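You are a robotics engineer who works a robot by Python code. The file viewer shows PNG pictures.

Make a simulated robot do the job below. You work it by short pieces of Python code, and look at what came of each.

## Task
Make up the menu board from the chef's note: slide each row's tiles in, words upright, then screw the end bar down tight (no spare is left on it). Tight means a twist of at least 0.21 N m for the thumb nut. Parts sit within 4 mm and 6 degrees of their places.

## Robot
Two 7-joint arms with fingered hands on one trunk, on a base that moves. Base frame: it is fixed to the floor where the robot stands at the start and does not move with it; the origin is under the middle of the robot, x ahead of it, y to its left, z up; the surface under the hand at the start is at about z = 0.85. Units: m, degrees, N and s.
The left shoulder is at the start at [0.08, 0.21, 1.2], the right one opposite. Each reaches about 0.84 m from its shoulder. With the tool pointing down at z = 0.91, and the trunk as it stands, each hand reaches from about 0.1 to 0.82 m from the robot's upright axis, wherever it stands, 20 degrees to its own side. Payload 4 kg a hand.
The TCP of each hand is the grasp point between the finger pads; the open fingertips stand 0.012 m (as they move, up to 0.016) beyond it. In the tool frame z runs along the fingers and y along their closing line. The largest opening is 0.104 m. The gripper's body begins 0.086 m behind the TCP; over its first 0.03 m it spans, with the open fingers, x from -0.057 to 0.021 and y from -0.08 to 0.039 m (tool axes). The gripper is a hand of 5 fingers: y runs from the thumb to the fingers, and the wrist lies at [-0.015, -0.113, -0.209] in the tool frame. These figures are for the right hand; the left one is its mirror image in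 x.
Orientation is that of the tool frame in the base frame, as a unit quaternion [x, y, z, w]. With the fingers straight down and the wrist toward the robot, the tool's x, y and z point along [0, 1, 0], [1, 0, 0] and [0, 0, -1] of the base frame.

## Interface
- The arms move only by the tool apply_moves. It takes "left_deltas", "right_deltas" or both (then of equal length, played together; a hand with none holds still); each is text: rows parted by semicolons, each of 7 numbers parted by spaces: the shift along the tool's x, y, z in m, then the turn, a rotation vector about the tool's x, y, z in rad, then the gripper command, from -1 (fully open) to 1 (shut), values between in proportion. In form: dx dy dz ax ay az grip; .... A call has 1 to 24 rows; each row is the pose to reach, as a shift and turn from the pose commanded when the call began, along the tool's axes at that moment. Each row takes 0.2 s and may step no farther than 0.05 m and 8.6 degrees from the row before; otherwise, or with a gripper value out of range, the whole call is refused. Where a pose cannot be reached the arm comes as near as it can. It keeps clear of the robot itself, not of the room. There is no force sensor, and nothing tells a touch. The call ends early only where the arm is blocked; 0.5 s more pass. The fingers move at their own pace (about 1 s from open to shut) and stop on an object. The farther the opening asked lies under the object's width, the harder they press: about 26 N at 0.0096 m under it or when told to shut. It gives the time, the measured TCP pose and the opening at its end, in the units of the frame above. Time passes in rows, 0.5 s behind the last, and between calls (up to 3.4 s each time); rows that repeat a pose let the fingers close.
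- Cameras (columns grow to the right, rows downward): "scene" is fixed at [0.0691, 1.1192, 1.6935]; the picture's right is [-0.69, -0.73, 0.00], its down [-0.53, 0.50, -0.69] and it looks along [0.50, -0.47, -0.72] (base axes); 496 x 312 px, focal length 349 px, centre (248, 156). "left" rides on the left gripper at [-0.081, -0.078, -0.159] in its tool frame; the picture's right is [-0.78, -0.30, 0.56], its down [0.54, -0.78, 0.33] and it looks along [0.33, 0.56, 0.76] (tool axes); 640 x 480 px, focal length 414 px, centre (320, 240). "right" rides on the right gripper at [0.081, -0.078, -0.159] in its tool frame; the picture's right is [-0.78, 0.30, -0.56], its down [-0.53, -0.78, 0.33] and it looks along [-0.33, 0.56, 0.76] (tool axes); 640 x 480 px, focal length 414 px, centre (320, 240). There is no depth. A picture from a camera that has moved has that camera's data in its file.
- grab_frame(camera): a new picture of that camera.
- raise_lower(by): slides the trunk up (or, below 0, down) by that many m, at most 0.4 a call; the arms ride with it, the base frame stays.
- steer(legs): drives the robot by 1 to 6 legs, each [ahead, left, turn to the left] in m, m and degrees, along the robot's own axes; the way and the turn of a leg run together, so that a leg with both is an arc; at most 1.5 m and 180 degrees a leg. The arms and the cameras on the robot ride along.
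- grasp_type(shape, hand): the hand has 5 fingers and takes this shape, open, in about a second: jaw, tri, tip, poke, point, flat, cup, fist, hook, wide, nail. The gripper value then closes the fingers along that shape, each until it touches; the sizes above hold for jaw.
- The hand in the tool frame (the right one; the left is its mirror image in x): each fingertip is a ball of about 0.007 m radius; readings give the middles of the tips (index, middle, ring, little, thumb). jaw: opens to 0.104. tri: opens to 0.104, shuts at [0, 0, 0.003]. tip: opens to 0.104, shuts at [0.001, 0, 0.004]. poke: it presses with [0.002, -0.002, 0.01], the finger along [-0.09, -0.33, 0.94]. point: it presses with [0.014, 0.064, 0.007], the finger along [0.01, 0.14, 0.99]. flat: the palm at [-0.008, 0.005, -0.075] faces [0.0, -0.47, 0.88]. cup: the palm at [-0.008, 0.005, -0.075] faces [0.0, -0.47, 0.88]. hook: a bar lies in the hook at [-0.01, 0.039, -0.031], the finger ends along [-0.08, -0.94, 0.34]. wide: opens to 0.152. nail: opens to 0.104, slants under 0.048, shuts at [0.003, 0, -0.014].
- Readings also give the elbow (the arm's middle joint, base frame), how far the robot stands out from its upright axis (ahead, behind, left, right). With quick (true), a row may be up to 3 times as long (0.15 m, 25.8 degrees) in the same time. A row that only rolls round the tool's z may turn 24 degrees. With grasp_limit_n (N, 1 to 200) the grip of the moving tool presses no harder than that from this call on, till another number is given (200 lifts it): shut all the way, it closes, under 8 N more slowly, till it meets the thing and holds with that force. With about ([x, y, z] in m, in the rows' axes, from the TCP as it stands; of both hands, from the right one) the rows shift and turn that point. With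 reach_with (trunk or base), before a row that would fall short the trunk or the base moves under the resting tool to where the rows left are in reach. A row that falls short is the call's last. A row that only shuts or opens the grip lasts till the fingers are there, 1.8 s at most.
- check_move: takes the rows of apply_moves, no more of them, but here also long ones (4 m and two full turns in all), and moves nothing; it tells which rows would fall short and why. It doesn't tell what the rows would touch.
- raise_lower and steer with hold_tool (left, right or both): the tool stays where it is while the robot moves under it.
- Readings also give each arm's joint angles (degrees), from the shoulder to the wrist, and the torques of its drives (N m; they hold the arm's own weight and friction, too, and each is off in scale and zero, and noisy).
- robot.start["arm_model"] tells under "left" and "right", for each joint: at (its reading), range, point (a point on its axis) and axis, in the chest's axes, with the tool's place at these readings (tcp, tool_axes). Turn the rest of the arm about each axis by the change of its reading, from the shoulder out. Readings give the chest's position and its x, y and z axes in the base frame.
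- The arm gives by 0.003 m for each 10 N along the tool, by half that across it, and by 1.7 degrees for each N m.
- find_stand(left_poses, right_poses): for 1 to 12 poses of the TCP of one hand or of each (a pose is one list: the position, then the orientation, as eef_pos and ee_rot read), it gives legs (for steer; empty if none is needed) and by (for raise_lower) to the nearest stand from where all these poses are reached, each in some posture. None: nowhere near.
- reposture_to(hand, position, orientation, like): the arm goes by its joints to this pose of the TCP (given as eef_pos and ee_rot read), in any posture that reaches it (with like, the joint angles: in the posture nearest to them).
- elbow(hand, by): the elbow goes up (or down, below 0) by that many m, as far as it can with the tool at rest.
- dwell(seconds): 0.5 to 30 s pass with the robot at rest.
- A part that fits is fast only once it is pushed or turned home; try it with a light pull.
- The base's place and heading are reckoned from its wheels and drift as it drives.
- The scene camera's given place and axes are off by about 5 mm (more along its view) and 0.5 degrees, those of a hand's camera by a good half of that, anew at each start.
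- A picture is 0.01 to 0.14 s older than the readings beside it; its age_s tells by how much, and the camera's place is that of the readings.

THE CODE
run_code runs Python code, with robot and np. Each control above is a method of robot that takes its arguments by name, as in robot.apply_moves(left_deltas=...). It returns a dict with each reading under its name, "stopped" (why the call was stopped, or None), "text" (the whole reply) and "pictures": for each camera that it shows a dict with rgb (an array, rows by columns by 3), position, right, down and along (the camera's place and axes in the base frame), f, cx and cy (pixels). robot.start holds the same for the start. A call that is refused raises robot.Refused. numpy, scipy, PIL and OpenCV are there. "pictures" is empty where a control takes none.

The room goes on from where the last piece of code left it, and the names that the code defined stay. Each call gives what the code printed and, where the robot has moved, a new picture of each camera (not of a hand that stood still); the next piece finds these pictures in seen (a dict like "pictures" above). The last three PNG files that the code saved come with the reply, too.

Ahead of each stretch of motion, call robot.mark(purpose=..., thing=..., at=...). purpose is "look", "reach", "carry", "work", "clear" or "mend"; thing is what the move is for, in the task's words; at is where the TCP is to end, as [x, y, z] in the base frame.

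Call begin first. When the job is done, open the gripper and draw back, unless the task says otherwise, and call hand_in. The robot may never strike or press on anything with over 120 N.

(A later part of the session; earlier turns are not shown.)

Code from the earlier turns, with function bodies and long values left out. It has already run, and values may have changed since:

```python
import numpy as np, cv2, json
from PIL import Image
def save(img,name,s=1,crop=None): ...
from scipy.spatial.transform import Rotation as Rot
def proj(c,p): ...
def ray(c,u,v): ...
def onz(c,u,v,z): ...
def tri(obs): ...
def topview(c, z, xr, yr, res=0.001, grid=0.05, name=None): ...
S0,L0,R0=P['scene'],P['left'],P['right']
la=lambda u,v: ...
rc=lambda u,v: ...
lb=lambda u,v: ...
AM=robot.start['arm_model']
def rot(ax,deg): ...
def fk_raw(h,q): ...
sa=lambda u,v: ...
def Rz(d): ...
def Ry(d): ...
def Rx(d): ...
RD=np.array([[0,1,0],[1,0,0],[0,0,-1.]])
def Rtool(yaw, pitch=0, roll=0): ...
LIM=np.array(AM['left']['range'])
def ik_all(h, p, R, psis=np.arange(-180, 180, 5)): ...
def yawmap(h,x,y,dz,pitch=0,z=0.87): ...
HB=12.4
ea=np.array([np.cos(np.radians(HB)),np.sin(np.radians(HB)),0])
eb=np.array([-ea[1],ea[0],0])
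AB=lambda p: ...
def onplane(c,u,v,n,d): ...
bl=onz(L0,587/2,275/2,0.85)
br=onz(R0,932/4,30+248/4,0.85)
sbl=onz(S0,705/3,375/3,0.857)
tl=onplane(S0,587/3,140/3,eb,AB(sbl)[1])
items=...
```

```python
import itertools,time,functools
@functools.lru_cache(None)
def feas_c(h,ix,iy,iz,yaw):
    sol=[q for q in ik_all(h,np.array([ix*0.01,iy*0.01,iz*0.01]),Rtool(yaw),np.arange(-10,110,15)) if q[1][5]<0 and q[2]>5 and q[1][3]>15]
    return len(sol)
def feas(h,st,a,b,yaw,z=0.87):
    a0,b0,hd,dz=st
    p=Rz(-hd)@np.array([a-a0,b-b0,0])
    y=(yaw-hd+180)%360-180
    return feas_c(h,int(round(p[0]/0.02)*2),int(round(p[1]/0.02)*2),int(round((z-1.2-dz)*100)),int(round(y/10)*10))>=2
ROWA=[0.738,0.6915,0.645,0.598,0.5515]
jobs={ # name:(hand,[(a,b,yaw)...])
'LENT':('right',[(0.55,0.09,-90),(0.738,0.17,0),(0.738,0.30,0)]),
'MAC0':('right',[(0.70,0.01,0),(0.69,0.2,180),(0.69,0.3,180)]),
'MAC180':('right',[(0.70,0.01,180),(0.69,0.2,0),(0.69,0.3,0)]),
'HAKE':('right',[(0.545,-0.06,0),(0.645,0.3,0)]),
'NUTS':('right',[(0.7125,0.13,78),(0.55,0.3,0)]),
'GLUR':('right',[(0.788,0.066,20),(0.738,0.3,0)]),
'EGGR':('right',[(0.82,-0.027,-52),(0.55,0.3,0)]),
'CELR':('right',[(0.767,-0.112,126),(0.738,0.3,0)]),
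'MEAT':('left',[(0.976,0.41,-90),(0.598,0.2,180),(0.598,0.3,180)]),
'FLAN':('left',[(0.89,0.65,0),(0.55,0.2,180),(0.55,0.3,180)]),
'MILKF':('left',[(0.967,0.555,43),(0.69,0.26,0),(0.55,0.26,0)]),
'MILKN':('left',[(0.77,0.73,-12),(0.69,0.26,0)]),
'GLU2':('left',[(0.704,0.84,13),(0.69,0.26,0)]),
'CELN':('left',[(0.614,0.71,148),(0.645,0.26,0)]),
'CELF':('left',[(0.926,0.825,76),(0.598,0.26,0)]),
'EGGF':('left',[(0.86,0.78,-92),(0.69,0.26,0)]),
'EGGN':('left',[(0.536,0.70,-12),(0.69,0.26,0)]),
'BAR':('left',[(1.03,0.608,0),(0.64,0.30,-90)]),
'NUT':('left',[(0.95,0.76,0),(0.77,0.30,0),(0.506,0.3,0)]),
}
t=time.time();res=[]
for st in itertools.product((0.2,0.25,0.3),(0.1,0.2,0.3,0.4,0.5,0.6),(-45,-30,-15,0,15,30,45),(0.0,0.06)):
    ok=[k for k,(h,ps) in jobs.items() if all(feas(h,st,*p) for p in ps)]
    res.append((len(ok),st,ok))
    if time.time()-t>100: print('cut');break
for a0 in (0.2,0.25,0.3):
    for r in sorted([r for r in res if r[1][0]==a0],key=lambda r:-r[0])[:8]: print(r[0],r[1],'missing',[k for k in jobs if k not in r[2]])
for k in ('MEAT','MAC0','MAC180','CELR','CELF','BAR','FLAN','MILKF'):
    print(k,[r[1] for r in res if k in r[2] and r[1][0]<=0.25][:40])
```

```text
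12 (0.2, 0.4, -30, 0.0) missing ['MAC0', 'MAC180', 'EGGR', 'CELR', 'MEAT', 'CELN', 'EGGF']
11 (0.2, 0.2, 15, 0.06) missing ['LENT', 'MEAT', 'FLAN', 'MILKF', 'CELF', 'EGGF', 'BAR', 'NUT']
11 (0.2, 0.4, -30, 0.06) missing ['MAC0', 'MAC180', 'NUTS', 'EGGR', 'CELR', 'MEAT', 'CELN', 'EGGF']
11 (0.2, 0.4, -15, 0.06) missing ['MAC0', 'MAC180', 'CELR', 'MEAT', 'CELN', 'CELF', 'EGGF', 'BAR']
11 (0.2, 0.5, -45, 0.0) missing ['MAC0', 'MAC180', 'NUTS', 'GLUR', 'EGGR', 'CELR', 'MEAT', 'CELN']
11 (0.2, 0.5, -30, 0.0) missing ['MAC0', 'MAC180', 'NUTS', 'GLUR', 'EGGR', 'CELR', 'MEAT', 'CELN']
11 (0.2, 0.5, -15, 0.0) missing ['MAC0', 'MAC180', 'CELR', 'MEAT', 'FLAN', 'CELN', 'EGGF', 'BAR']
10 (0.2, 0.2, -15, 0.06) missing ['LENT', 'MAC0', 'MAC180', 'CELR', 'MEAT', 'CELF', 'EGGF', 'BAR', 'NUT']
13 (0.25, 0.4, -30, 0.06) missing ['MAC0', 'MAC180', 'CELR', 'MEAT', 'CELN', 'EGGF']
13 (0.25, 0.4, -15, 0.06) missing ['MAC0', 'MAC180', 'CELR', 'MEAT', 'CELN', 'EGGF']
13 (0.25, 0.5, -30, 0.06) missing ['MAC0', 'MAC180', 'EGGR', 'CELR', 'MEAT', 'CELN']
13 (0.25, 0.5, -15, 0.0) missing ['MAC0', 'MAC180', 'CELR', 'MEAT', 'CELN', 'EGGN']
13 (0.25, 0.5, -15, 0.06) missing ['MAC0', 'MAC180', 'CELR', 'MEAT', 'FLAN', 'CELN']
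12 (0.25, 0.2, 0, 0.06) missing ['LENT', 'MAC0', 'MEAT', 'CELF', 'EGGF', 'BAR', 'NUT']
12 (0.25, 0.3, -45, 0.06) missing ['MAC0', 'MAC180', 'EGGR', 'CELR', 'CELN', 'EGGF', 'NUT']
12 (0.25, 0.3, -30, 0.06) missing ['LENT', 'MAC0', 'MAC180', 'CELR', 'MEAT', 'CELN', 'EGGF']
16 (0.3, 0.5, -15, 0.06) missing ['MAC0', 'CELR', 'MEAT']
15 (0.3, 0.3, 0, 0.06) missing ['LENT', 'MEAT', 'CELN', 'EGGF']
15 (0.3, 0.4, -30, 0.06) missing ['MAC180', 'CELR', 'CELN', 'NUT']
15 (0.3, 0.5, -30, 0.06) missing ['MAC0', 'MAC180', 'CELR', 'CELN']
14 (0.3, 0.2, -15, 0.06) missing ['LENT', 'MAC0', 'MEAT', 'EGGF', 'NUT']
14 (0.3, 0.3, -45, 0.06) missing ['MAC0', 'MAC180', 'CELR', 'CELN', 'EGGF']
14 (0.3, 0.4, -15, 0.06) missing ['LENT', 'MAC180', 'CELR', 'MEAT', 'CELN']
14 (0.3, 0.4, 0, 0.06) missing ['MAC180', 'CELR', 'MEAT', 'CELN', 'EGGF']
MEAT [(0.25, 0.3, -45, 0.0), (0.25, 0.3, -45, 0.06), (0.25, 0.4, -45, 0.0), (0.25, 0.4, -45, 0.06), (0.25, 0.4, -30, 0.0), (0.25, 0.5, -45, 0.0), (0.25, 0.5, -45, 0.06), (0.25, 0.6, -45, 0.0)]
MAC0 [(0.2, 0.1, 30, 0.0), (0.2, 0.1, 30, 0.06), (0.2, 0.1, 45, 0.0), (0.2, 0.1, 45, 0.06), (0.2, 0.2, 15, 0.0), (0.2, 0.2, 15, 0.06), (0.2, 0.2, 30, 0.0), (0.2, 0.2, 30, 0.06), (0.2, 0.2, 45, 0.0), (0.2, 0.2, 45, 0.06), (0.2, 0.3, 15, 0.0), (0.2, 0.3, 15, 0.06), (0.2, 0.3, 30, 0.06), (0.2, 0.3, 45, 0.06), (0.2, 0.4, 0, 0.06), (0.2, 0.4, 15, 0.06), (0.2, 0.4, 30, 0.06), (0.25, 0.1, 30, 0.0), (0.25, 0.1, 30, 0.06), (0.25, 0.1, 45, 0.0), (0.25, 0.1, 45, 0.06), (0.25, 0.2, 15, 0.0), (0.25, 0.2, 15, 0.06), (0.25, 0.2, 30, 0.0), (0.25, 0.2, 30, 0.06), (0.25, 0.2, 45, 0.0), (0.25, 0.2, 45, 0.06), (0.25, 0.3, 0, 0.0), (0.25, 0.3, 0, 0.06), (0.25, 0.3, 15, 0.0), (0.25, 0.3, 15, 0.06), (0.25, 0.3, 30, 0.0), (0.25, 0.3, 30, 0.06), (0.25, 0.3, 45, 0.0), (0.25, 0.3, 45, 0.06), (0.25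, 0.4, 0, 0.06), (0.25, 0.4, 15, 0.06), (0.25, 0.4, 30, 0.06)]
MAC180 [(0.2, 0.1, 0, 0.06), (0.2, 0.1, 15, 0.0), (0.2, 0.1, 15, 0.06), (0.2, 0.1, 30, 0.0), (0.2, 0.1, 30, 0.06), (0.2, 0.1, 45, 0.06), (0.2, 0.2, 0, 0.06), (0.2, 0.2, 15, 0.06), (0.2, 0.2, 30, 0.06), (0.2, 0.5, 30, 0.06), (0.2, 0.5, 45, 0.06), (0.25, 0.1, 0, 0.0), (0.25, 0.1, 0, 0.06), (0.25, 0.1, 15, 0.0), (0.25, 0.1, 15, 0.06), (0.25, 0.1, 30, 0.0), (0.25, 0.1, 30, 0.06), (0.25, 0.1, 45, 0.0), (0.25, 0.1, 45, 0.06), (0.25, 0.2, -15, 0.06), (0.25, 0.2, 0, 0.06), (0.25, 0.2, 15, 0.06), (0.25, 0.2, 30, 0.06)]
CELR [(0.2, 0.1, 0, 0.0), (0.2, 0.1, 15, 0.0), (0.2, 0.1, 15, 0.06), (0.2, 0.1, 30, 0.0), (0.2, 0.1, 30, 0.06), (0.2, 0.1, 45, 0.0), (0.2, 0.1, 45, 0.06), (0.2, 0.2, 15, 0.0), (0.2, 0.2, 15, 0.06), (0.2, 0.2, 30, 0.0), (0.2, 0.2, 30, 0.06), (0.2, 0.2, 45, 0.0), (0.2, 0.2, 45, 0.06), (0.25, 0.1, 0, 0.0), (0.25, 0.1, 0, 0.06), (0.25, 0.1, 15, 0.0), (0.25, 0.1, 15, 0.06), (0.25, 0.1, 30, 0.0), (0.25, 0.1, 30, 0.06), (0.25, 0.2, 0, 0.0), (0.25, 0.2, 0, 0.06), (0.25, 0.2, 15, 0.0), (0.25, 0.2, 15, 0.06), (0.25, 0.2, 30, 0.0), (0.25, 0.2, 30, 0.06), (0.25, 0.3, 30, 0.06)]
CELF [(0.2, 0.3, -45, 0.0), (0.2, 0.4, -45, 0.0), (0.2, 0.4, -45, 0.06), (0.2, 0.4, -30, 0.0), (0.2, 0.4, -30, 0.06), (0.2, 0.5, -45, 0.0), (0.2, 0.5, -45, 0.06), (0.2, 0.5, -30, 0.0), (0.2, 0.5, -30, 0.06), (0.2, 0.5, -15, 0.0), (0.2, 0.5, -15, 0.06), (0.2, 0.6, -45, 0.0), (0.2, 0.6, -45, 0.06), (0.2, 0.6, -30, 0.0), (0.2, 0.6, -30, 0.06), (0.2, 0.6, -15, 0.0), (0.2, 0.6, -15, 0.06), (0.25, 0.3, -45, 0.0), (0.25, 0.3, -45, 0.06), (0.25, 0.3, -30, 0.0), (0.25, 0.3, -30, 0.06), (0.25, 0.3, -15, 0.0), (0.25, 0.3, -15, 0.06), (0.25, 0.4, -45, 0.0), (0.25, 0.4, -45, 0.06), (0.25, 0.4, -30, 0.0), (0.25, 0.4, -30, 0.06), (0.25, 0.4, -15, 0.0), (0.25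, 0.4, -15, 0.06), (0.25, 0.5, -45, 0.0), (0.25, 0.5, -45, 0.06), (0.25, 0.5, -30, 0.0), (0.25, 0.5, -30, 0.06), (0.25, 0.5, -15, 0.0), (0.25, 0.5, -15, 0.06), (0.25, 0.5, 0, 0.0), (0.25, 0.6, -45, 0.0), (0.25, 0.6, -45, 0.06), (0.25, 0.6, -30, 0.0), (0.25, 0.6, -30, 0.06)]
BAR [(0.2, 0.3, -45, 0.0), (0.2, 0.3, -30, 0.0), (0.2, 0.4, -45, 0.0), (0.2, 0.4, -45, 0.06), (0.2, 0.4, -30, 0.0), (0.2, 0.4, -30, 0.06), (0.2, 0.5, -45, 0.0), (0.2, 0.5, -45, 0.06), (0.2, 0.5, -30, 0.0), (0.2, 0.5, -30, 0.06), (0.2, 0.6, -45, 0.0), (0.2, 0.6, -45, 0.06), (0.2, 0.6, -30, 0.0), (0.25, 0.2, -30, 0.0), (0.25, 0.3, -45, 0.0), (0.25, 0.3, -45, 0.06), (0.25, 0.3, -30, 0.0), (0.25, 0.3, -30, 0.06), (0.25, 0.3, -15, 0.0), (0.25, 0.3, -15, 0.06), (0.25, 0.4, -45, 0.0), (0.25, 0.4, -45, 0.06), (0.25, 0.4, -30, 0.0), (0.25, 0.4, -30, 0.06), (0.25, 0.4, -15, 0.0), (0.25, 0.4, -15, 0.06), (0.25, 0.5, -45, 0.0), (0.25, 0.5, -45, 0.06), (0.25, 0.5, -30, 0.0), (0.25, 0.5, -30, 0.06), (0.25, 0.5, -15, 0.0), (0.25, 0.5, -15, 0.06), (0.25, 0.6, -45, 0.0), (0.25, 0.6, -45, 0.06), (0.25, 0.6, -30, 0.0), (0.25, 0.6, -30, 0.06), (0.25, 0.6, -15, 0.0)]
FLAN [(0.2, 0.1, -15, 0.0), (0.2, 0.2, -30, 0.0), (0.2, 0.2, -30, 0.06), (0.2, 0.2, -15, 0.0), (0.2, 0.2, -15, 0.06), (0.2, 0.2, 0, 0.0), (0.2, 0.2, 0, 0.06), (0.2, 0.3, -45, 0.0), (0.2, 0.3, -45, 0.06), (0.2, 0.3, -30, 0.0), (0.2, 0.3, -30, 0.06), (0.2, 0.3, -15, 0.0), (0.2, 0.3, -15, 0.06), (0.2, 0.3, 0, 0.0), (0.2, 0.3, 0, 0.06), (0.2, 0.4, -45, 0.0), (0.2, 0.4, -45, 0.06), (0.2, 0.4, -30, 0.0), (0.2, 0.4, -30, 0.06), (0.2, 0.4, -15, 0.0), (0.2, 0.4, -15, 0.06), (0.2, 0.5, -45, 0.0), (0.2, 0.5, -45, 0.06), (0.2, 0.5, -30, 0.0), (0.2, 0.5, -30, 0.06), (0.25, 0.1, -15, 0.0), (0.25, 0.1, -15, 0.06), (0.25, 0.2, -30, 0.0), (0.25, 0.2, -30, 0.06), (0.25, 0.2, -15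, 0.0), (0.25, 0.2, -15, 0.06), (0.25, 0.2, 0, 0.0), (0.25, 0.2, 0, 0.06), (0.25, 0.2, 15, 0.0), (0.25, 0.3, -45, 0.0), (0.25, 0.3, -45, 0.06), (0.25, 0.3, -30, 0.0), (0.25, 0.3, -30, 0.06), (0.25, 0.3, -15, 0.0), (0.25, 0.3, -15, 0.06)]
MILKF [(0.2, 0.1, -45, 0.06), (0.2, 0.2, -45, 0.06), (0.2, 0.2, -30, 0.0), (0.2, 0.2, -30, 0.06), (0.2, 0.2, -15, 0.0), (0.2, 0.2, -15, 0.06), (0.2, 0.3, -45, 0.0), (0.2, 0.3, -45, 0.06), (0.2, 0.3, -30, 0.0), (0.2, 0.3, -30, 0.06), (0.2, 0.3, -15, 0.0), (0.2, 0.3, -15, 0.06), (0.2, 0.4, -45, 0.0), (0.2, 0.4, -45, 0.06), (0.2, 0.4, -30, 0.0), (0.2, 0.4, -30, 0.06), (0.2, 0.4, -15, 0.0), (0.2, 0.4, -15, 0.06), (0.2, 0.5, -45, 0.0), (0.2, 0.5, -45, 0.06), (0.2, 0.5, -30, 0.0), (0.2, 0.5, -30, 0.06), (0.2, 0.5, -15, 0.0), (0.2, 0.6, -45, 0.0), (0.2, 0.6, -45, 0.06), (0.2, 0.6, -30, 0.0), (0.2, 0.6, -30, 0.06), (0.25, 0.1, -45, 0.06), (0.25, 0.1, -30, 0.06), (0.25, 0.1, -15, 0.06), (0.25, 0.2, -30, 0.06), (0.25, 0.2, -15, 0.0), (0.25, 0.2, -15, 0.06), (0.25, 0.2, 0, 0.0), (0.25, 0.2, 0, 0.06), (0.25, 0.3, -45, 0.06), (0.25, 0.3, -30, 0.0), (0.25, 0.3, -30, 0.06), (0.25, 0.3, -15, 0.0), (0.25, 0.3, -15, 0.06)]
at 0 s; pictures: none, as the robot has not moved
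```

```python
R0_=np.array([[0,0.8,-0.6],[1,0,0],[0,-0.6,-0.8]])
def ikv(h,p,R,psis):
    sg=1 if h=='left' else -1
    Sh=np.array([0.0772,0.208 if h=='left' else -0.212,0.])
    W=p+R@np.array([0.015*sg,-0.113,-0.209]); d=W-Sh; D=np.linalg.norm(d); l=np.hypot(0.3,0.02)
    if D>2*l-1e-3: return None
    q4=2*np.degrees(np.arccos(D/2/l))-2*np.degrees(np.arctan(0.02/0.3))
    R4=Ry(-q4); e0=np.array([-0.02,0,-0.3]); w0=e0+R4@np.array([0.02,0,-0.3])
    n=d/D; u=np.array([0,0,-1.])+n*n[2]; u/=np.linalg.norm(u); v=np.cross(n,u)
    n0=w0/np.linalg.norm(w0); u0=e0-n0*(e0@n0); u0/=np.linalg.norm(u0); A0=np.stack([n0,u0,np.cross(n0,u0)],1)
    ps=np.radians(psis)[:,None]; ue=u*np.cos(ps)+v*np.sin(ps)*sg
    Rs=np.stack([np.broadcast_to(n,ue.shape),ue,np.cross(n,ue)],2)@A0.T
    Rw=np.swapaxes(Rs@R4,1,2)@(R@R0_.T)
    w=lambda x:(x+180)%360-180
    def zyz(M): return np.degrees(np.arctan2(M[:,1,2],M[:,0,2])),np.degrees(np.arccos(np.clip(M[:,2,2],-1,1))),np.degrees(np.arctan2(M[:,2,1],-M[:,2,0]))
    a=zyz(Rs); b=zyz(Rw)
    q=np.stack([sg*w(a[0]+180),a[1],sg*w(a[2]+180),np.full(len(psis),q4),sg*b[0],-b[1],sg*b[2]],1)
    m=np.minimum(q-LIM[:,0],LIM[:,1]-q); m[:,3]=np.minimum(m[:,3],(q4-10)*0.5)
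    return q,m.min(1),Sh+Rs@e0
PS=np.arange(-10,115,6.)
def marg(h,st,a,b,yaw,z=0.87):
    a0,b0,hd,dz=st
    p=Rz(-hd)@np.array([a-a0,b-b0,z-1.2-dz]); r=ikv(h,p,Rtool(yaw-hd),PS)
    return -50 if r is None else r[1].max()
JA={'LENT':('right',[(0.54,0.09,-90),(0.738,0.12,0),(0.738,0.30,0)]),
'LENTl':('left',[(0.54,0.09,-90),(0.738,0.12,0),(0.738,0.30,0)]),
'MAC0':('right',[(0.70,0.01,0),(0.69,0.2,180),(0.69,0.3,180),(0.69,0.2,180,0.91)]),
'MAC180':('right',[(0.70,0.02,180),(0.70,0.02,180,0.91),(0.69,0.2,0),(0.69,0.3,0)]),
'HAKE':('right',[(0.545,-0.06,0),(0.645,0.3,0)]),
'GLUR':('right',[(0.788,0.066,20),(0.738,0.3,0)]),
'EGGR':('right',[(0.82,-0.027,-52),(0.69,0.3,0)]),
'CELR':('right',[(0.767,-0.112,126),(0.738,0.3,0)]),
'MILKN':('left',[(0.77,0.73,-12),(0.69,0.26,0)]),
'GLU1':('left',[(0.70,0.72,3),(0.738,0.26,0)]),
'FISH':('left',[(0.573,0.80,-10),(0.645,0.26,0)]),
'CELN':('left',[(0.614,0.71,148),(0.645,0.26,0)])}
JB={'MEAT':('left',[(0.976,0.41,-90),(0.598,0.22,180),(0.598,0.3,180),(0.598,0.22,180,0.91)]),
'FLAN':('left',[(0.89,0.67,0),(0.55,0.22,180),(0.55,0.3,180),(0.55,0.22,180,0.91)]),
'MILKF':('left',[(0.967,0.555,43),(0.55,0.26,0),(0.55,0.3,0,0.91)]),
'GLU2':('left',[(0.704,0.84,13),(0.6,0.26,0)]),
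'CELF':('left',[(0.926,0.825,76)]),
'EGGF':('left',[(0.86,0.78,-92)]),
'EGGN':('left',[(0.536,0.70,-12)]),
'NUTS':('right',[(0.7125,0.13,78),(0.55,0.3,0)]),
'BAR':('left',[(1.03,0.608,0),(0.64,0.30,-90)]),
'NUT':('left',[(0.95,0.76,0),(0.77,0.30,0,0.89),(0.506,0.3,0,0.89)])}
def ev(J,st): return {k:round(min(marg(h,st,*p) for p in ps)) for k,(h,ps) in J.items()}
t=time.time();rA=[]
for st in itertools.product((0.2,0.24,0.28),(0.1,0.15,0.2,0.25,0.3,0.35),(-10,0,10,20,30),(0.04,0.08,0.12)):
    e=ev(JA,st); sc=min([max(e['LENT'],e['LENTl']),max(e['MAC0'],e['MAC180'])]+[v for k,v in e.items() if k[:3] not in('LEN','MAC')]); rA.append((sc,st,e))
for a0 in (0.2,0.24,0.28):
    for r in sorted([r for r in rA if r[1][0]==a0],key=lambda r:-r[0])[:4]: print(r)
rB=[]
for st in itertools.product((0.24,0.28,0.31),(0.35,0.4,0.45,0.5,0.55),(-45,-35,-25,-15),(0.02,0.06,0.10)):
    e=ev(JB,st); rB.append((sorted(e.values())[0]+0.3*sorted(e.values())[1],st,e))
for a0 in (0.24,0.28,0.31):
    for r in sorted([r for r in rB if r[1][0]==a0],key=lambda r:-r[0])[:4]: print(r)
print(time.time()-t)
```

```text
(2, (0.2, 0.2, 10, 0.04), {'LENT': 5, 'LENTl': 24, 'MAC0': -50, 'MAC180': 14, 'HAKE': 4, 'GLUR': 33, 'EGGR': 32, 'CELR': 2, 'MILKN': 9, 'GLU1': 26, 'FISH': 25, 'CELN': 17})
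(-8, (0.2, 0.25, 20, 0.04), {'LENT': 8, 'LENTl': 11, 'MAC0': 17, 'MAC180': 15, 'HAKE': -8, 'GLUR': 39, 'EGGR': 34, 'CELR': 1, 'MILKN': 9, 'GLU1': 26, 'FISH': 29, 'CELN': 15})
(-19, (0.2, 0.2, 20, 0.04), {'LENT': 11, 'LENTl': 18, 'MAC0': 11, 'MAC180': 17, 'HAKE': -19, 'GLUR': 38, 'EGGR': 35, 'CELR': 10, 'MILKN': -4, 'GLU1': 22, 'FISH': 22, 'CELN': 10})
(-50, (0.2, 0.1, -10, 0.04), {'LENT': -2, 'LENTl': 35, 'MAC0': -50, 'MAC180': -50, 'HAKE': 20, 'GLUR': 5, 'EGGR': 14, 'CELR': -50, 'MILKN': -50, 'GLU1': 17, 'FISH': 4, 'CELN': 16})
(6, (0.24, 0.15, 0, 0.04), {'LENT': 6, 'LENTl': 38, 'MAC0': -50, 'MAC180': 16, 'HAKE': 6, 'GLUR': 26, 'EGGR': 30, 'CELR': 10, 'MILKN': 13, 'GLU1': 27, 'FISH': 21, 'CELN': 20})
(6, (0.24, 0.2, 0, 0.04), {'LENT': 6, 'LENTl': 34, 'MAC0': -50, 'MAC180': 15, 'HAKE': 7, 'GLUR': 32, 'EGGR': 32, 'CELR': 6, 'MILKN': 20, 'GLU1': 33, 'FISH': 24, 'CELN': 16})
(5, (0.24, 0.3, 20, 0.04), {'LENT': 9, 'LENTl': 10, 'MAC0': 25, 'MAC180': 16, 'HAKE': 10, 'GLUR': 34, 'EGGR': 30, 'CELR': 5, 'MILKN': 22, 'GLU1': 28, 'FISH': 35, 'CELN': 6})
(5, (0.24, 0.3, 30, 0.04), {'LENT': 5, 'LENTl': 1, 'MAC0': 27, 'MAC180': 14, 'HAKE': 7, 'GLUR': 29, 'EGGR': 27, 'CELR': 7, 'MILKN': 16, 'GLU1': 23, 'FISH': 34, 'CELN': 12})
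(8, (0.28, 0.1, -10, 0.04), {'LENT': 5, 'LENTl': 23, 'MAC0': -50, 'MAC180': 17, 'HAKE': 8, 'GLUR': 19, 'EGGR': 24, 'CELR': 14, 'MILKN': 9, 'GLU1': 24, 'FISH': 9, 'CELN': 13})
(8, (0.28, 0.2, -10, 0.04), {'LENT': 7, 'LENTl': 33, 'MAC0': -50, 'MAC180': 15, 'HAKE': 8, 'GLUR': 31, 'EGGR': 32, 'CELR': 8, 'MILKN': 26, 'GLU1': 28, 'FISH': 14, 'CELN': 15})
(6, (0.28, 0.15, -10, 0.04), {'LENT': 6, 'LENTl': 27, 'MAC0': -50, 'MAC180': 16, 'HAKE': 6, 'GLUR': 25, 'EGGR': 30, 'CELR': 12, 'MILKN': 19, 'GLU1': 30, 'FISH': 17, 'CELN': 17})
(4, (0.28, 0.3, 30, 0.08), {'LENT': -7, 'LENTl': 7, 'MAC0': -1, 'MAC180': 4, 'HAKE': 6, 'GLUR': 27, 'EGGR': 18, 'CELR': 12, 'MILKN': 20, 'GLU1': 26, 'FISH': 35, 'CELN': 8})
(-0.10000000000000009, (0.24, 0.45, -35, 0.02), {'MEAT': 3, 'FLAN': 31, 'MILKF': 17, 'GLU2': 25, 'CELF': 24, 'EGGF': 9, 'EGGN': -1, 'NUTS': 6, 'BAR': 22, 'NUT': 10})
(-4.3, (0.24, 0.45, -35, 0.06), {'MEAT': -4, 'FLAN': 29, 'MILKF': 18, 'GLU2': 25, 'CELF': 22, 'EGGF': 5, 'EGGN': -1, 'NUTS': 1, 'BAR': 20, 'NUT': 12})
(-47.9, (0.24, 0.5, -45, 0.02), {'MEAT': 9, 'FLAN': 30, 'MILKF': 16, 'GLU2': 24, 'CELF': 28, 'EGGF': 12, 'EGGN': 7, 'NUTS': -50, 'BAR': 25, 'NUT': 10})
(-48.8, (0.24, 0.45, -45, 0.02), {'MEAT': 11, 'FLAN': 35, 'MILKF': 12, 'GLU2': 21, 'CELF': 25, 'EGGF': 7, 'EGGN': 4, 'NUTS': -50, 'BAR': 25, 'NUT': 4})
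(8.4, (0.28, 0.45, -35, 0.06), {'MEAT': 12, 'FLAN': 31, 'MILKF': 12, 'GLU2': 23, 'CELF': 28, 'EGGF': 14, 'EGGN': 6, 'NUTS': 13, 'BAR': 26, 'NUT': 8})
(7.0, (0.28, 0.5, -35, 0.02), {'MEAT': 13, 'FLAN': 27, 'MILKF': 17, 'GLU2': 23, 'CELF': 28, 'EGGF': 15, 'EGGN': 4, 'NUTS': 10, 'BAR': 29, 'NUT': 12})
(6.8, (0.28, 0.45, -35, 0.02), {'MEAT': 15, 'FLAN': 33, 'MILKF': 12, 'GLU2': 22, 'CELF': 30, 'EGGF': 14, 'EGGN': 5, 'NUTS': 16, 'BAR': 29, 'NUT': 6})
(6.4, (0.28, 0.45, -35, 0.1), {'MEAT': 8, 'FLAN': 29, 'MILKF': 12, 'GLU2': 23, 'CELF': 25, 'EGGF': 10, 'EGGN': 4, 'NUTS': 9, 'BAR': 24, 'NUT': 9})
(12.0, (0.31, 0.5, -35, 0.02), {'MEAT': 20, 'FLAN': 29, 'MILKF': 13, 'GLU2': 21, 'CELF': 27, 'EGGF': 10, 'EGGN': 10, 'NUTS': 17, 'BAR': 33, 'NUT': 9})
(8.1, (0.31, 0.45, -35, 0.1), {'MEAT': 16, 'FLAN': 31, 'MILKF': 10, 'GLU2': 20, 'CELF': 30, 'EGGF': 14, 'EGGN': 7, 'NUTS': 16, 'BAR': 28, 'NUT': 6})
(7.699999999999999, (0.31, 0.5, -35, 0.06), {'MEAT': 17, 'FLAN': 27, 'MILKF': 13, 'GLU2': 17, 'CELF': 32, 'EGGF': 12, 'EGGN': 5, 'NUTS': 14, 'BAR': 31, 'NUT': 9})
(6.699999999999999, (0.31, 0.45, -25, 0.02), {'MEAT': 15, 'FLAN': 30, 'MILKF': 14, 'GLU2': 22, 'CELF': 31, 'EGGF': 21, 'EGGN': 4, 'NUTS': 16, 'BAR': 30, 'NUT': 9})
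4.361766815185547
at 0 s; pictures: none, as the robot has not moved
```

```python
LOG=[]
ST={}
def upd(r):
    for k,v in r.items():
        if k not in('pictures','text'): ST[k]=v
    if r.get('stopped'): print('STOPPED:',r['stopped'],'\n',r['text'][:600])
    return r
def W(a,b,z): return a*ea+b*eb+np.array([0,0,z])
def ABZ(p): p=np.asarray(p); return np.array([p@ea,p@eb,p[2]])
upd(robot.start)
tgt=W(0.245,0.16,0); leg=Rz(-HB/2)@tgt*1.002
robot.mark(purpose='reach',thing='LENTIL STEW tile',at=[float(x) for x in tgt+Rz(HB)@np.array([0.546,0.0055,1.14])])
r=upd(robot.steer(legs=[[float(leg[0]),float(leg[1]),HB]]))
r=upd(robot.raise_lower(by=0.05))
r=upd(robot.grasp_type(shape='tri',hand='right'))
r=upd(robot.grasp_type(shape='tri',hand='left'))
print(r['text'])
```

```text
time: 5.6
left_eef_pos: [0.4822, 0.7128, 1.1479]
left_ee_rot: [0.625, 0.78, -0.002, 0.001]
left_opening: 0.1021
left_shape: tri
left_fingertips: [[-0.0081, 0.058, 0.003], [0.0092, 0.059, 0.0042], [0.0253, -0.0071, -0.0549], [0.0367, -0.0083, -0.0569], [0.0004, -0.0601, 0.0019]]
left_joint angles: [75.8, 61.1, -28.1, 108.7, 63.8, -115.4, -0.6]
left_joint torques: [0.05, 11.27, 3.94, -0.29, 0.04, 1.18, -0.06]
left_elbow: [0.2331, 0.6868, 1.0905]
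right_eef_pos: [0.7368, 0.3333, 1.1433]
right_ee_rot: [0.625, 0.781, -0.002, 0.001]
right_opening: 0.1017
right_shape: tri
right_fingertips: [[0.0077, 0.0574, 0.0041], [-0.009, 0.0586, 0.0036], [-0.0252, -0.0066, -0.0553], [-0.0351, -0.0092, -0.0611], [-0.001, -0.0598, 0.0022]]
right_joint angles: [-32.4, 62.2, 4.2, 84.8, -22.6, -111.7, 14.2]
right_joint torques: [-1.87, 11.77, -2.79, 2.62, -0.2, 0.71, 0.14]
right_elbow: [0.5088, 0.2045, 1.0958]
trunk travel left (down, up): [-0.625, 0.215]
robot x, y, heading: [0.2054, 0.2091, 12.5]
stands out: [0.623, 0.27, 0.53, 0.297]
chest position: [0.2077, 0.2117, 1.2496]
chest axes: [[0.976, 0.2176, -0.0023], [-0.2176, 0.976, -0.0017], [0.0019, 0.0021, 1.0]]
at 6 s; pictures: scene, right, left
```

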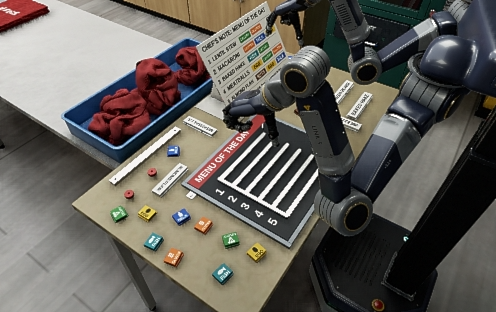

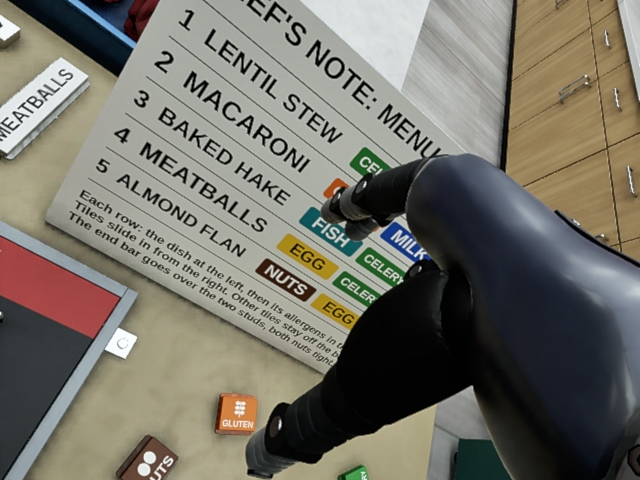

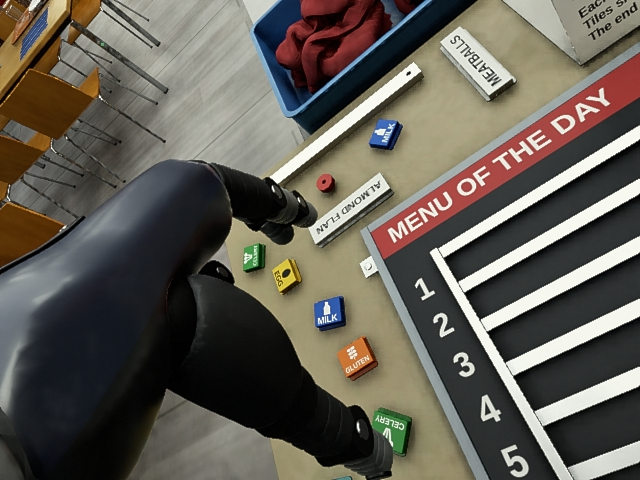

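```python
PICS={}
def keep(name,cam,c=None):
    c=c or robot.grab_frame(camera=cam)['pictures'][cam]
    c=dict(c); c['cam']=cam; c['tcp']=np.array(ST[cam+'_eef_pos']) if cam!='scene' else None
    c['rot']=np.array(ST[cam+'_ee_rot']) if cam!='scene' else None
    c['tips']=np.array(ST[cam+'_fingertips']) if cam!='scene' else None
    PICS[name]=c; return c
keep('R1','right',seen['right']); keep('L1','left',seen['left'])
CAL={'left':np.zeros(6),'right':np.zeros(6),'scene':np.zeros(6)}
def cc(c,x=None):
    x=CAL[c['cam']] if x is None else x
    A=np.stack([c['right'],c['down'],c['along']],1); U,_,Vt=np.linalg.svd(A); A=U@Vt
    d=dict(c); d['position']=c['position']+A@x[:3]; B=A@Rot.from_rotvec(x[3:]).as_matrix()
    d['right'],d['down'],d['along']=B.T; return d
def tv(c,z,ar,br,res=0.0004,grid=0.02,name=None,pts=None,polys=None):
    c=cc(c)
    A,B=np.meshgrid(np.arange(ar[1],ar[0],-res),np.arange(br[1],br[0],-res),indexing='ij')
    p=A[...,None]*ea+B[...,None]*eb+np.array([0,0,z])
    uv=proj(c,p)-0.5; uv[((p-c['position'])@c['along'])<0.01]=-100
    im=cv2.remap(c['rgb'],uv[...,0].astype(np.float32),uv[...,1].astype(np.float32),cv2.INTER_CUBIC).copy()
    if grid:
        for x in np.arange(np.ceil(ar[0]/grid)*grid,ar[1],grid):
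            r=int(round((ar[1]-x)/res))
            if r<im.shape[0]: im[r,::6]=(0,255,255); cv2.putText(im,f'{x:.3f}',(2,r-2),0,0.4,(255,0,255),1)
        for y in np.arange(np.ceil(br[0]/grid)*grid,br[1],grid):
            k=int(round((br[1]-y)/res))
            if k<im.shape[1]: im[::6,k]=(0,255,255); cv2.putText(im,f'{y:.3f}',(k+2,12),0,0.4,(255,0,255),1)
    for pl in polys or []:
        q=np.array([[(br[1]-b)/res,(ar[1]-a)/res] for a,b in pl]); cv2.polylines(im,[np.round(q*16).astype(np.int32)],True,(255,0,0),1,cv2.LINE_AA,4)
    if name: Image.fromarray(im).save(name)
    return im
def pose(h): return np.array(ST[h+'_eef_pos']),Rot.from_quat(ST[h+'_ee_rot']).as_matrix()
def RB(yaw,pitch=0,roll=0): return Rtool(HB+yaw,pitch,roll)
def yawof(R): return (np.degrees(np.arctan2(R[1,1],R[0,1]))-HB+180)%360-180
def show(h):
    p,R=pose(h); print(h,'abz',ABZ(p).round(4),'yaw %.2f'%yawof(R),'tilt',np.degrees(ABZ(R[:,2])[:2]).round(2),'open',ST[h+'_opening'],'q',ST[h+'_joint angles'],'t',ST['time'])
CMD={h:pose(h) for h in('left','right')}; GR={'left':-1.,'right':-1.}; YAW={'left':0.,'right':0.}
def gv(op): return float(np.clip(1-2*op/0.104,-1,1))
def torows(h,seq,base=None):
    # seq: list of (a,b,z,yaw,grip); yaw is continuous (not wrapped)
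    p0,R0=base or CMD[h]; out=[]; prev=np.zeros(3)
    for a,b,z,yaw,g in seq:
        d=R0.T@(W(a,b,z)-p0); rv=Rot.from_matrix(R0.T@RB(yaw)).as_rotvec(); n=np.linalg.norm(rv)
        if n>1e-6:
            alt=rv/n*(n-2*np.pi)
            if np.linalg.norm(alt-prev)<np.linalg.norm(rv-prev): rv=alt
        prev=rv; out.append(' '.join('%.5f'%x for x in [*d,*rv,g]))
    return ';'.join(out)
def cur(h):
    p,R=CMD[h]; y=yawof(R); y+=360*round((YAW[h]-y)/360); return np.array([*ABZ(p),y,GR[h]])
def line(s,e,step=0.04,dyaw=8.0,n=None,ease=True):
    s=np.array(s,float); e=np.array(e,float)
    m=max(np.linalg.norm(e[:3]-s[:3])/step,abs(e[3]-s[3])/dyaw,1e-6)
    n=n or int(np.ceil(m-1e-6)) or 1
    if ease and n>=4:
        w=np.array([0.5]+[1]*(n-1)+[0.5]); t=np.cumsum(w)/w.sum()
    else: t=np.arange(1,n+1)/n
    return [s+(e-s)*k for k in t]
def curve(pts,step=0.04,dyaw=8.0):
    # Bezier through first and last point, pulled toward the others; even steps
    P=np.array(pts,float); t=np.linspace(0,1,400)[:,None]; n=len(P)-1
    from math import comb
    C=sum(comb(n,i)*t**i*(1-t)**(n-i)*P[i] for i in range(n+1))
    ds=np.maximum(np.linalg.norm(np.diff(C[:,:3],axis=0),axis=1)/step,np.abs(np.diff(C[:,3]))/dyaw); s=np.r_[0,np.cumsum(ds)]
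    k=max(int(np.ceil(s[-1])),1); w=np.array([0.5]+[1]*(k-1)+[0.5]) if k>=3 else np.ones(k); tt=np.cumsum(w)/w.sum()*s[-1]
    return [np.array([np.interp(x,s,C[:,j]) for j in range(5)]) for x in tt]
def sync(h): CMD[h]=pose(h)
def check(h,seq):
    if len(seq)>24: seq=[seq[int(round(i))] for i in np.linspace(0,len(seq)-1,24)]
    r=robot.check_move(**{h+'_deltas':torows(h,seq)}); print(r['text'][:900]); return r
def go(h,seq,other=None,**kw):
    # other: rows for the other hand, padded
    o='left' if h=='right' else 'right'; r=None
    if other is not None:
        n=max(len(seq),len(other)); seq=list(seq)+[seq[-1]]*(n-len(seq)); other=list(other)+[other[-1]]*(n-len(other))
    nch=int(np.ceil(len(seq)/24)); sz=int(np.ceil(len(seq)/nch))
    for i in range(0,len(seq),sz):
        ch={h:seq[i:i+sz]}
        if other is not None: ch[o]=other[i:i+sz]
        r=upd(robot.apply_moves(**{k+'_deltas':torows(k,v) for k,v in ch.items()},**kw))
        for k,v in ch.items():
            a,b,z,yaw,g=v[-1]; CMD[k]=(W(a,b,z),RB(yaw)); GR[k]=g; YAW[k]=yaw
        LOG.append((ch,{k:v for k,v in r.items() if k!='pictures'}))
        if r.get('stopped'):
            for k in ch: sync(k)
            break
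    show(h); print('   err mm',((ABZ(pose(h)[0])-ABZ(CMD[h][0]))*1000).round(1),'yaw %.2f'%((yawof(pose(h)[1])-YAW[h]+180)%360-180))
    if other is not None: show(o)
    return r
def mark(purpose,thing,abz): robot.mark(purpose=purpose,thing=thing,at=[float(x) for x in W(*abz[:3])])
show('right');show('left')
s=cur('right')
seq=curve([s,[0.60,0.10,1.08,-50,gv(0.06)],[0.532,0.09,0.93,-90,gv(0.052)]])
print(len(seq)); check('right',seq+[[0.532,0.09,0.86,-90,0],[0.532,0.09,0.91,-90,0],[0.738,0.12,0.9,0,0],[0.738,0.3,0.87,0,0]])
tv(PICS['L1'],0.86,(0.5,1.08),(0.25,0.9),0.0006,0.05,'a.png');tv(PICS['R1'],0.86,(0.6,1.08),(-0.15,0.5),0.0006,0.05,'b.png');
```

```text
right abz [0.7912 0.1673 1.1433] yaw 0.26 tilt [-0.11 -0.23] open 0.1017 q [-32.4, 62.2, 4.2, 84.8, -22.6, -111.7, 14.2] t 5.6
left abz [0.624  0.5926 1.1479] yaw 0.19 tilt [-0.11 -0.23] open 0.1021 q [75.8, 61.1, -28.1, 108.7, 63.8, -115.4, -0.6] t 5.6
13
right hand would fall short: row 13, 14, 15 (row 13: joint 1, 6 at its end (1 is at the shoulder); short by 0.007 m and 1.0 degrees; another posture of the arm reaches the last pose; with reach_with the robot looks for a place from which the rows are in reach)
right fingertips at the last pose, as now bent (base frame): [[0.711, 0.471, 0.868], [0.716, 0.455, 0.867], [0.655, 0.425, 0.926], [0.655, 0.414, 0.932], [0.597, 0.438, 0.869]]
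at 6 s; pictures: scene, a.png, b.png
```

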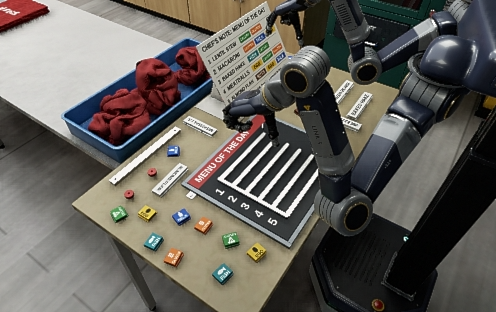

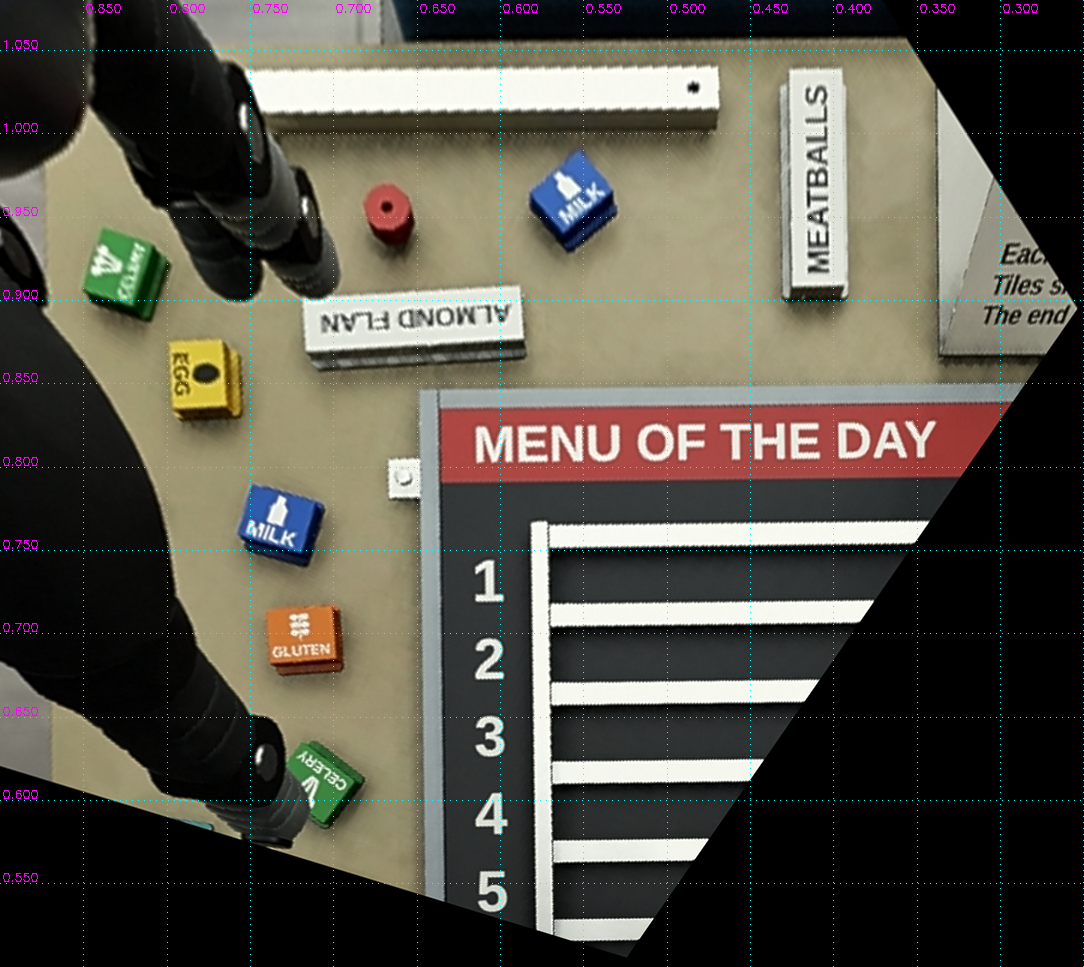

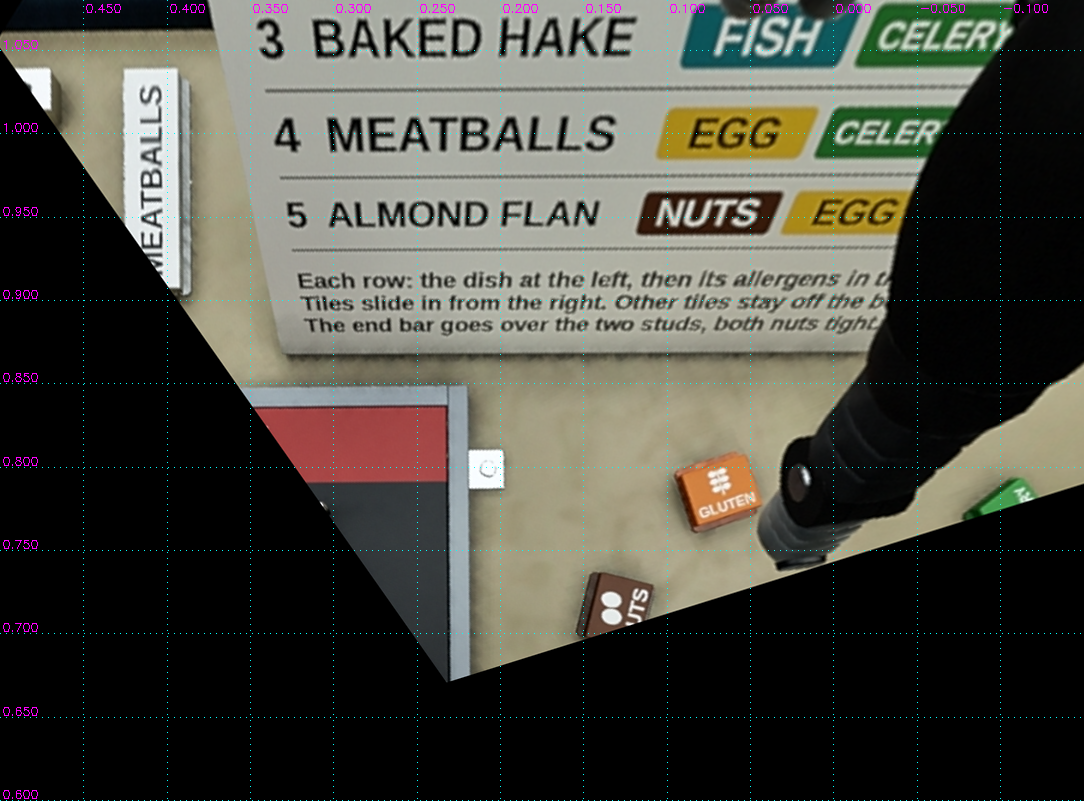

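```python
def chest(): return np.array(ST['chest position']),np.array(ST['chest axes']).T
PSS=np.arange(-60,130,6.)
def psirow(h,a,b,z,yaw,dz=0,ch=None):
    c,A=ch or chest(); r=ikv(h,A.T@(W(a,b,z)-c-[0,0,dz]),A.T@RB(yaw),PSS)
    if r is None: return 'out of reach'
    return ''.join(('|' if p==0 or p==60 else '')+('.' if m<0 else str(min(int(m/3),9))) for p,m in zip(PSS,r[1]))
for dz in (0,0.05,0.1,0.15):
    print('dz',dz)
    for p in [(0.535,0.09,0.93,-90),(0.535,0.09,0.86,-90),(0.56,0.09,0.86,-90),(0.63,0.1,0.9,-45),(0.738,0.15,0.87,0),(0.738,0.3,0.87,0),(0.767,-0.112,0.86,126),(0.70,0.02,0.86,180),(0.545,-0.07,0.86,0)]: print(p,psirow('right',*p,dz=dz))
```

```text
dz 0
(0.535, 0.09, 0.93, -90) ..........|..........|.....0133222
(0.535, 0.09, 0.86, -90) ..........|..........|....12222222
(0.56, 0.09, 0.86, -90) 00010.....|..........|....00011110
(0.63, 0.1, 0.9, -45) 0000123432|00........|...013456544
(0.738, 0.15, 0.87, 0) 7778999999|9999999999|999999998764
(0.738, 0.3, 0.87, 0) 8899999999|9999999999|999999999875
(0.767, -0.112, 0.86, 126) 000.......|0000112233|333333333333
(0.7, 0.02, 0.86, 180) ..........|..........|001234556665
(0.545, -0.07, 0.86, 0) 00........|..........|...0000.....
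dz 0.05
(0.535, 0.09, 0.93, -90) ..........|..........|....02222222
(0.535, 0.09, 0.86, -90) ..........|..........|...011222222
(0.56, 0.09, 0.86, -90) 0000010...|..........|......000110
(0.63, 0.1, 0.9, -45) .....00254|3211000000|012234565443
(0.738, 0.15, 0.87, 0) 7777899999|9999999999|999999987643
(0.738, 0.3, 0.87, 0) 8888888888|8888888888|888888888764
(0.767, -0.112, 0.86, 126) 1111111111|1111111111|111111111111
(0.7, 0.02, 0.86, 180) 00........|.......001|123445555555
(0.545, -0.07, 0.86, 0) ..........|..........|............
dz 0.1
(0.535, 0.09, 0.93, -90) ..........|..........|...011222222
(0.535, 0.09, 0.86, -90) .......00.|..........|....00111221
(0.56, 0.09, 0.86, -90) 1000012100|.........0|.......00000
(0.63, 0.1, 0.9, -45) .......037|6544332223|334456765432
(0.738, 0.15, 0.87, 0) 7778899999|9999999999|999999976532
(0.738, 0.3, 0.87, 0) 6666666666|6666666666|666666666654
(0.767, -0.112, 0.86, 126) out of reach
(0.7, 0.02, 0.86, 180) .........0|0111112233|333333333333
(0.545, -0.07, 0.86, 0) ..........|..........|............
dz 0.15
(0.535, 0.09, 0.93, -90) .......0..|..........|....01112222
(0.535, 0.09, 0.86, -90) .......122|111001110.|......000111
(0.56, 0.09, 0.86, -90) 2111223432|2111111121|0...........
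(0.63, 0.1, 0.9, -45) 0.......27|8776655555|566778764321
(0.738, 0.15, 0.87, 0) 8889999999|9999999999|999999876432
(0.738, 0.3, 0.87, 0) 4444444444|4444444444|444444444444
(0.767, -0.112, 0.86, 126) out of reach
(0.7, 0.02, 0.86, 180) ..........|..........|............
(0.545, -0.07, 0.86, 0) ..........|..........|............
at 6 s; pictures: none, as the robot has not moved
```

```python
def qfor(h,a,b,z,yaw,psi):
    c,A=chest(); r=ikv(h,A.T@(W(a,b,z)-c),A.T@RB(yaw),np.array([float(psi)])); return r[0][0],r[1][0],ABZ(c+A@r[2][0])
def preview(h,q1):
    c,A=chest(); q0=np.array(ST[h+'_joint angles'])
    for t in np.linspace(0,1,7):
        p,R,pts,_=fk_raw(h,q0+(q1-q0)*t); print(ABZ(c+A@p).round(3),'elbow',ABZ(c+A@pts[3]).round(3),'wrist',ABZ(c+A@pts[5]).round(3),'z',(A@R)[:,2].round(2))
for psi in (100,110,120):
    print(psi,*qfor('right',0.535,0.09,0.95,-90,psi)); print(psi,*qfor('right',0.535,0.09,0.86,-90,psi))
preview('right',qfor('right',0.535,0.09,0.95,-90,112)[0])
```

```text
100 [  -0.6359   88.2132 -108.5099  105.5523   93.994  -107.8693 -162.1966] 7.130667715841909 [ 0.6264 -0.0644  1.2461]
100 [  -3.1402   77.8271 -118.6614   97.3497   83.1809  -99.3201 -163.7456] 8.254401600657644 [ 0.6218 -0.0502  1.1952]
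110 [  -3.5639   95.6155 -114.667   105.5523   99.8155  -99.9681 -163.1816] 8.818394694662004 [ 0.6245 -0.0483  1.2868]
110 [  -7.1261   84.2185 -124.651    97.3497   89.8384  -91.8287 -163.2869] 8.713137225695391 [ 0.6254 -0.0279  1.2302]
120 [  -7.3457  102.6458 -121.3275  105.5523  105.6869  -92.205  -164.9469] 7.0530972800491725 [ 0.6165 -0.0284  1.3249]
120 [ -11.7343   90.1488 -131.0369   97.3497   96.465   -84.3348 -163.6995] 8.300527702942674 [ 0.6228 -0.0025  1.2629]
[0.789 0.165 1.145] elbow [0.541 0.09  1.092] wrist [0.676 0.15  1.354] z [-0. -0. -1.]
[0.763 0.229 1.208] elbow [0.568 0.072 1.12 ] wrist [0.617 0.191 1.392] z [ 0.42 -0.17 -0.89]
[0.721 0.284 1.226] elbow [0.591 0.051 1.151] wrist [0.559 0.228 1.391] z [ 0.81 -0.07 -0.58]
[0.674 0.319 1.19 ] elbow [0.609 0.028 1.185] wrist [0.516 0.256 1.357] z [ 0.9   0.28 -0.33]
[0.629 0.308 1.104] elbow [0.621 0.003 1.221] wrist [0.496 0.265 1.297] z [ 0.7   0.57 -0.44]
[0.588 0.226 1.006] elbow [ 0.625 -0.022  1.258] wrist [0.499 0.249 1.226] z [ 0.38  0.47 -0.8 ]
[0.536 0.09  0.95 ] elbow [ 0.623 -0.045  1.295] wrist [0.52  0.203 1.16 ] z [ 0.  0. -1.]
at 6 s; pictures: none, as the robot has not moved
```

```python
sync('left');sync('right')
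sR=curve([cur('right'),[0.79,-0.03,1.10,60,gv(0.08)],[0.767,-0.112,0.95,126,gv(0.056)]],0.03)
print(len(sR)); check('right',sR+[[0.767,-0.112,0.86,126,0],[0.767,-0.112,0.91,126,0],[0.738,0.1,0.91,60,0],[0.738,0.26,0.87,0,0]])
sL=line(cur('left'),[0.60,0.42,1.02,-25,gv(0.07)],n=len(sR)-1)
check('left',sL+[[0.54,0.09,0.95,-90,0],[0.535,0.09,0.86,-90,0],[0.535,0.09,0.91,-90,0],[0.738,0.17,0.9,0,0],[0.738,0.3,0.87,0,0]])
for p in [(0.60,0.42,1.02,-25),(0.535,0.09,0.86,-90),(0.738,0.17,0.87,0),(0.545,-0.08,0.86,0),(0.614,0.71,0.86,148)]: print(p,psirow('left',*p))
```

```text
17
every row is in reach
right fingertips at the last pose, as now bent (base frame): [[0.72, 0.432, 0.868], [0.724, 0.416, 0.867], [0.663, 0.386, 0.926], [0.664, 0.374, 0.932], [0.606, 0.399, 0.869]]
left hand would fall short: row 18, 19, 20, 21 (row 18: the arm would meet the other arm; short by 0.098 m and 18.0 degrees; another posture of the arm reaches the last pose; with reach_with the robot looks for a place from which the rows are in reach)
left fingertips at the last pose, as now bent (base frame): [[0.714, 0.455, 0.868], [0.711, 0.471, 0.867], [0.643, 0.473, 0.925], [0.639, 0.484, 0.928], [0.597, 0.437, 0.869]]
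(0.6, 0.42, 1.02, -25) ..........|..01245543|333333334431
(0.535, 0.09, 0.86, -90) 1000..0138|9999999999|999999986543
(0.738, 0.17, 0.87, 0) 7778999999|9999999999|999999998764
(0.545, -0.08, 0.86, 0) ...0123468|8776665566|667789999865
(0.614, 0.71, 0.86, 148) 8887654321|100......0|011234556765
at 6 s; pictures: scene
```

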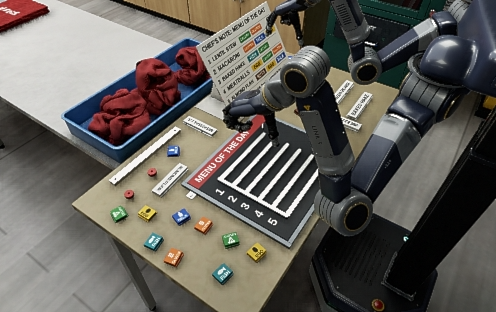

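```python
mark('reach','LENTIL STEW tile (left hand), CELERY tile (right hand)',[0.60,0.42,1.02])
go('left',sL,other=sR)
keep('L2','left'); keep('R2','right');
```

```text
left abz [0.599  0.4168 1.0214] yaw -25.06 tilt [-0.26  0.  ] open 0.0718 q [89.3, 40.6, -67.4, 132.1, 60.7, -97.3, -4.9] t 10.2
   err mm [-1.  -3.2  1.4] yaw -0.06
right abz [ 0.7659 -0.1135  0.9517] yaw 126.01 tilt [-0.02  0.11] open 0.0562 q [32.9, 66.9, -52.0, 42.5, 79.2, -115.3, -117.7] t 10.2
at 10 s; pictures: scene, right, left
```

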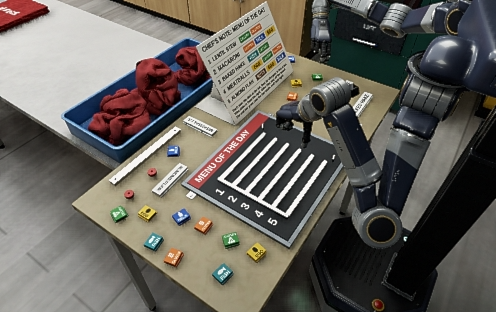

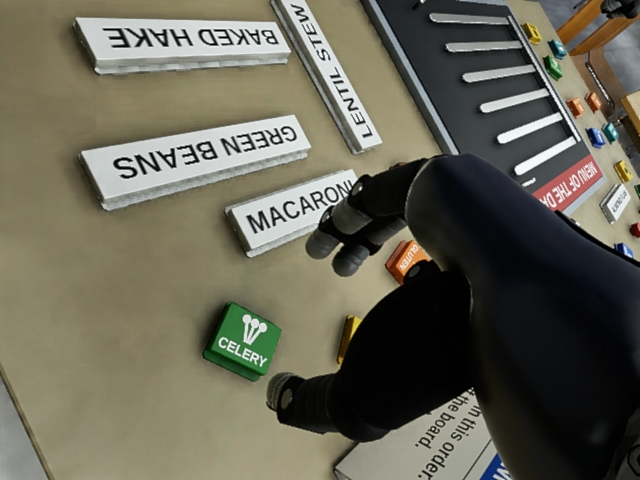

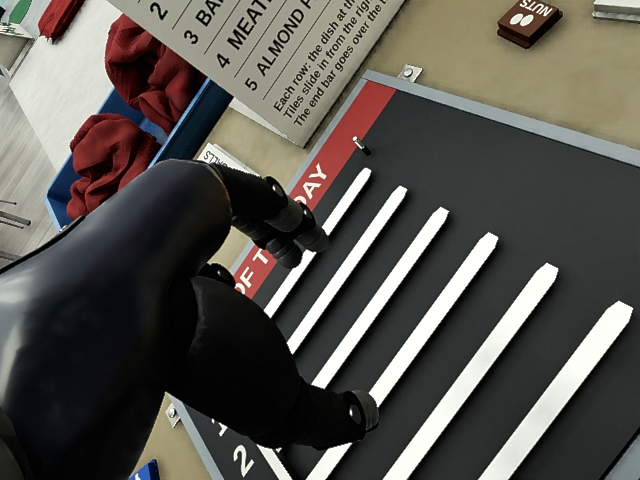

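```python
tv(PICS['R2'],0.86,(0.46,0.88),(-0.17,0.36),0.0005,0.02,'a.png');tv(PICS['L2'],0.864,(0.48,0.88),(0.1,0.5),0.0004,0.02,'b.png')
save(PICS['R2']['rgb'],'c.png',6,(180,160,390,400))
sync('left');sync('right')
sL=curve([cur('left'),[0.55,0.2,1.0,-65,gv(0.06)],[0.532,0.095,0.93,-90,gv(0.054)]],0.035)
check('left',sL+[[0.535,0.09,0.86,-90,0],[0.535,0.09,0.91,-90,0],[0.738,0.17,0.9,0,0],[0.738,0.3,0.87,0,0]]);
```

```text
every row is in reach
left fingertips at the last pose, as now bent (base frame): [[0.699, 0.455, 0.867], [0.696, 0.472, 0.867], [0.644, 0.476, 0.927], [0.641, 0.488, 0.932], [0.615, 0.444, 0.867]]
at 10 s; pictures: scene, a.png, b.png, c.png
```

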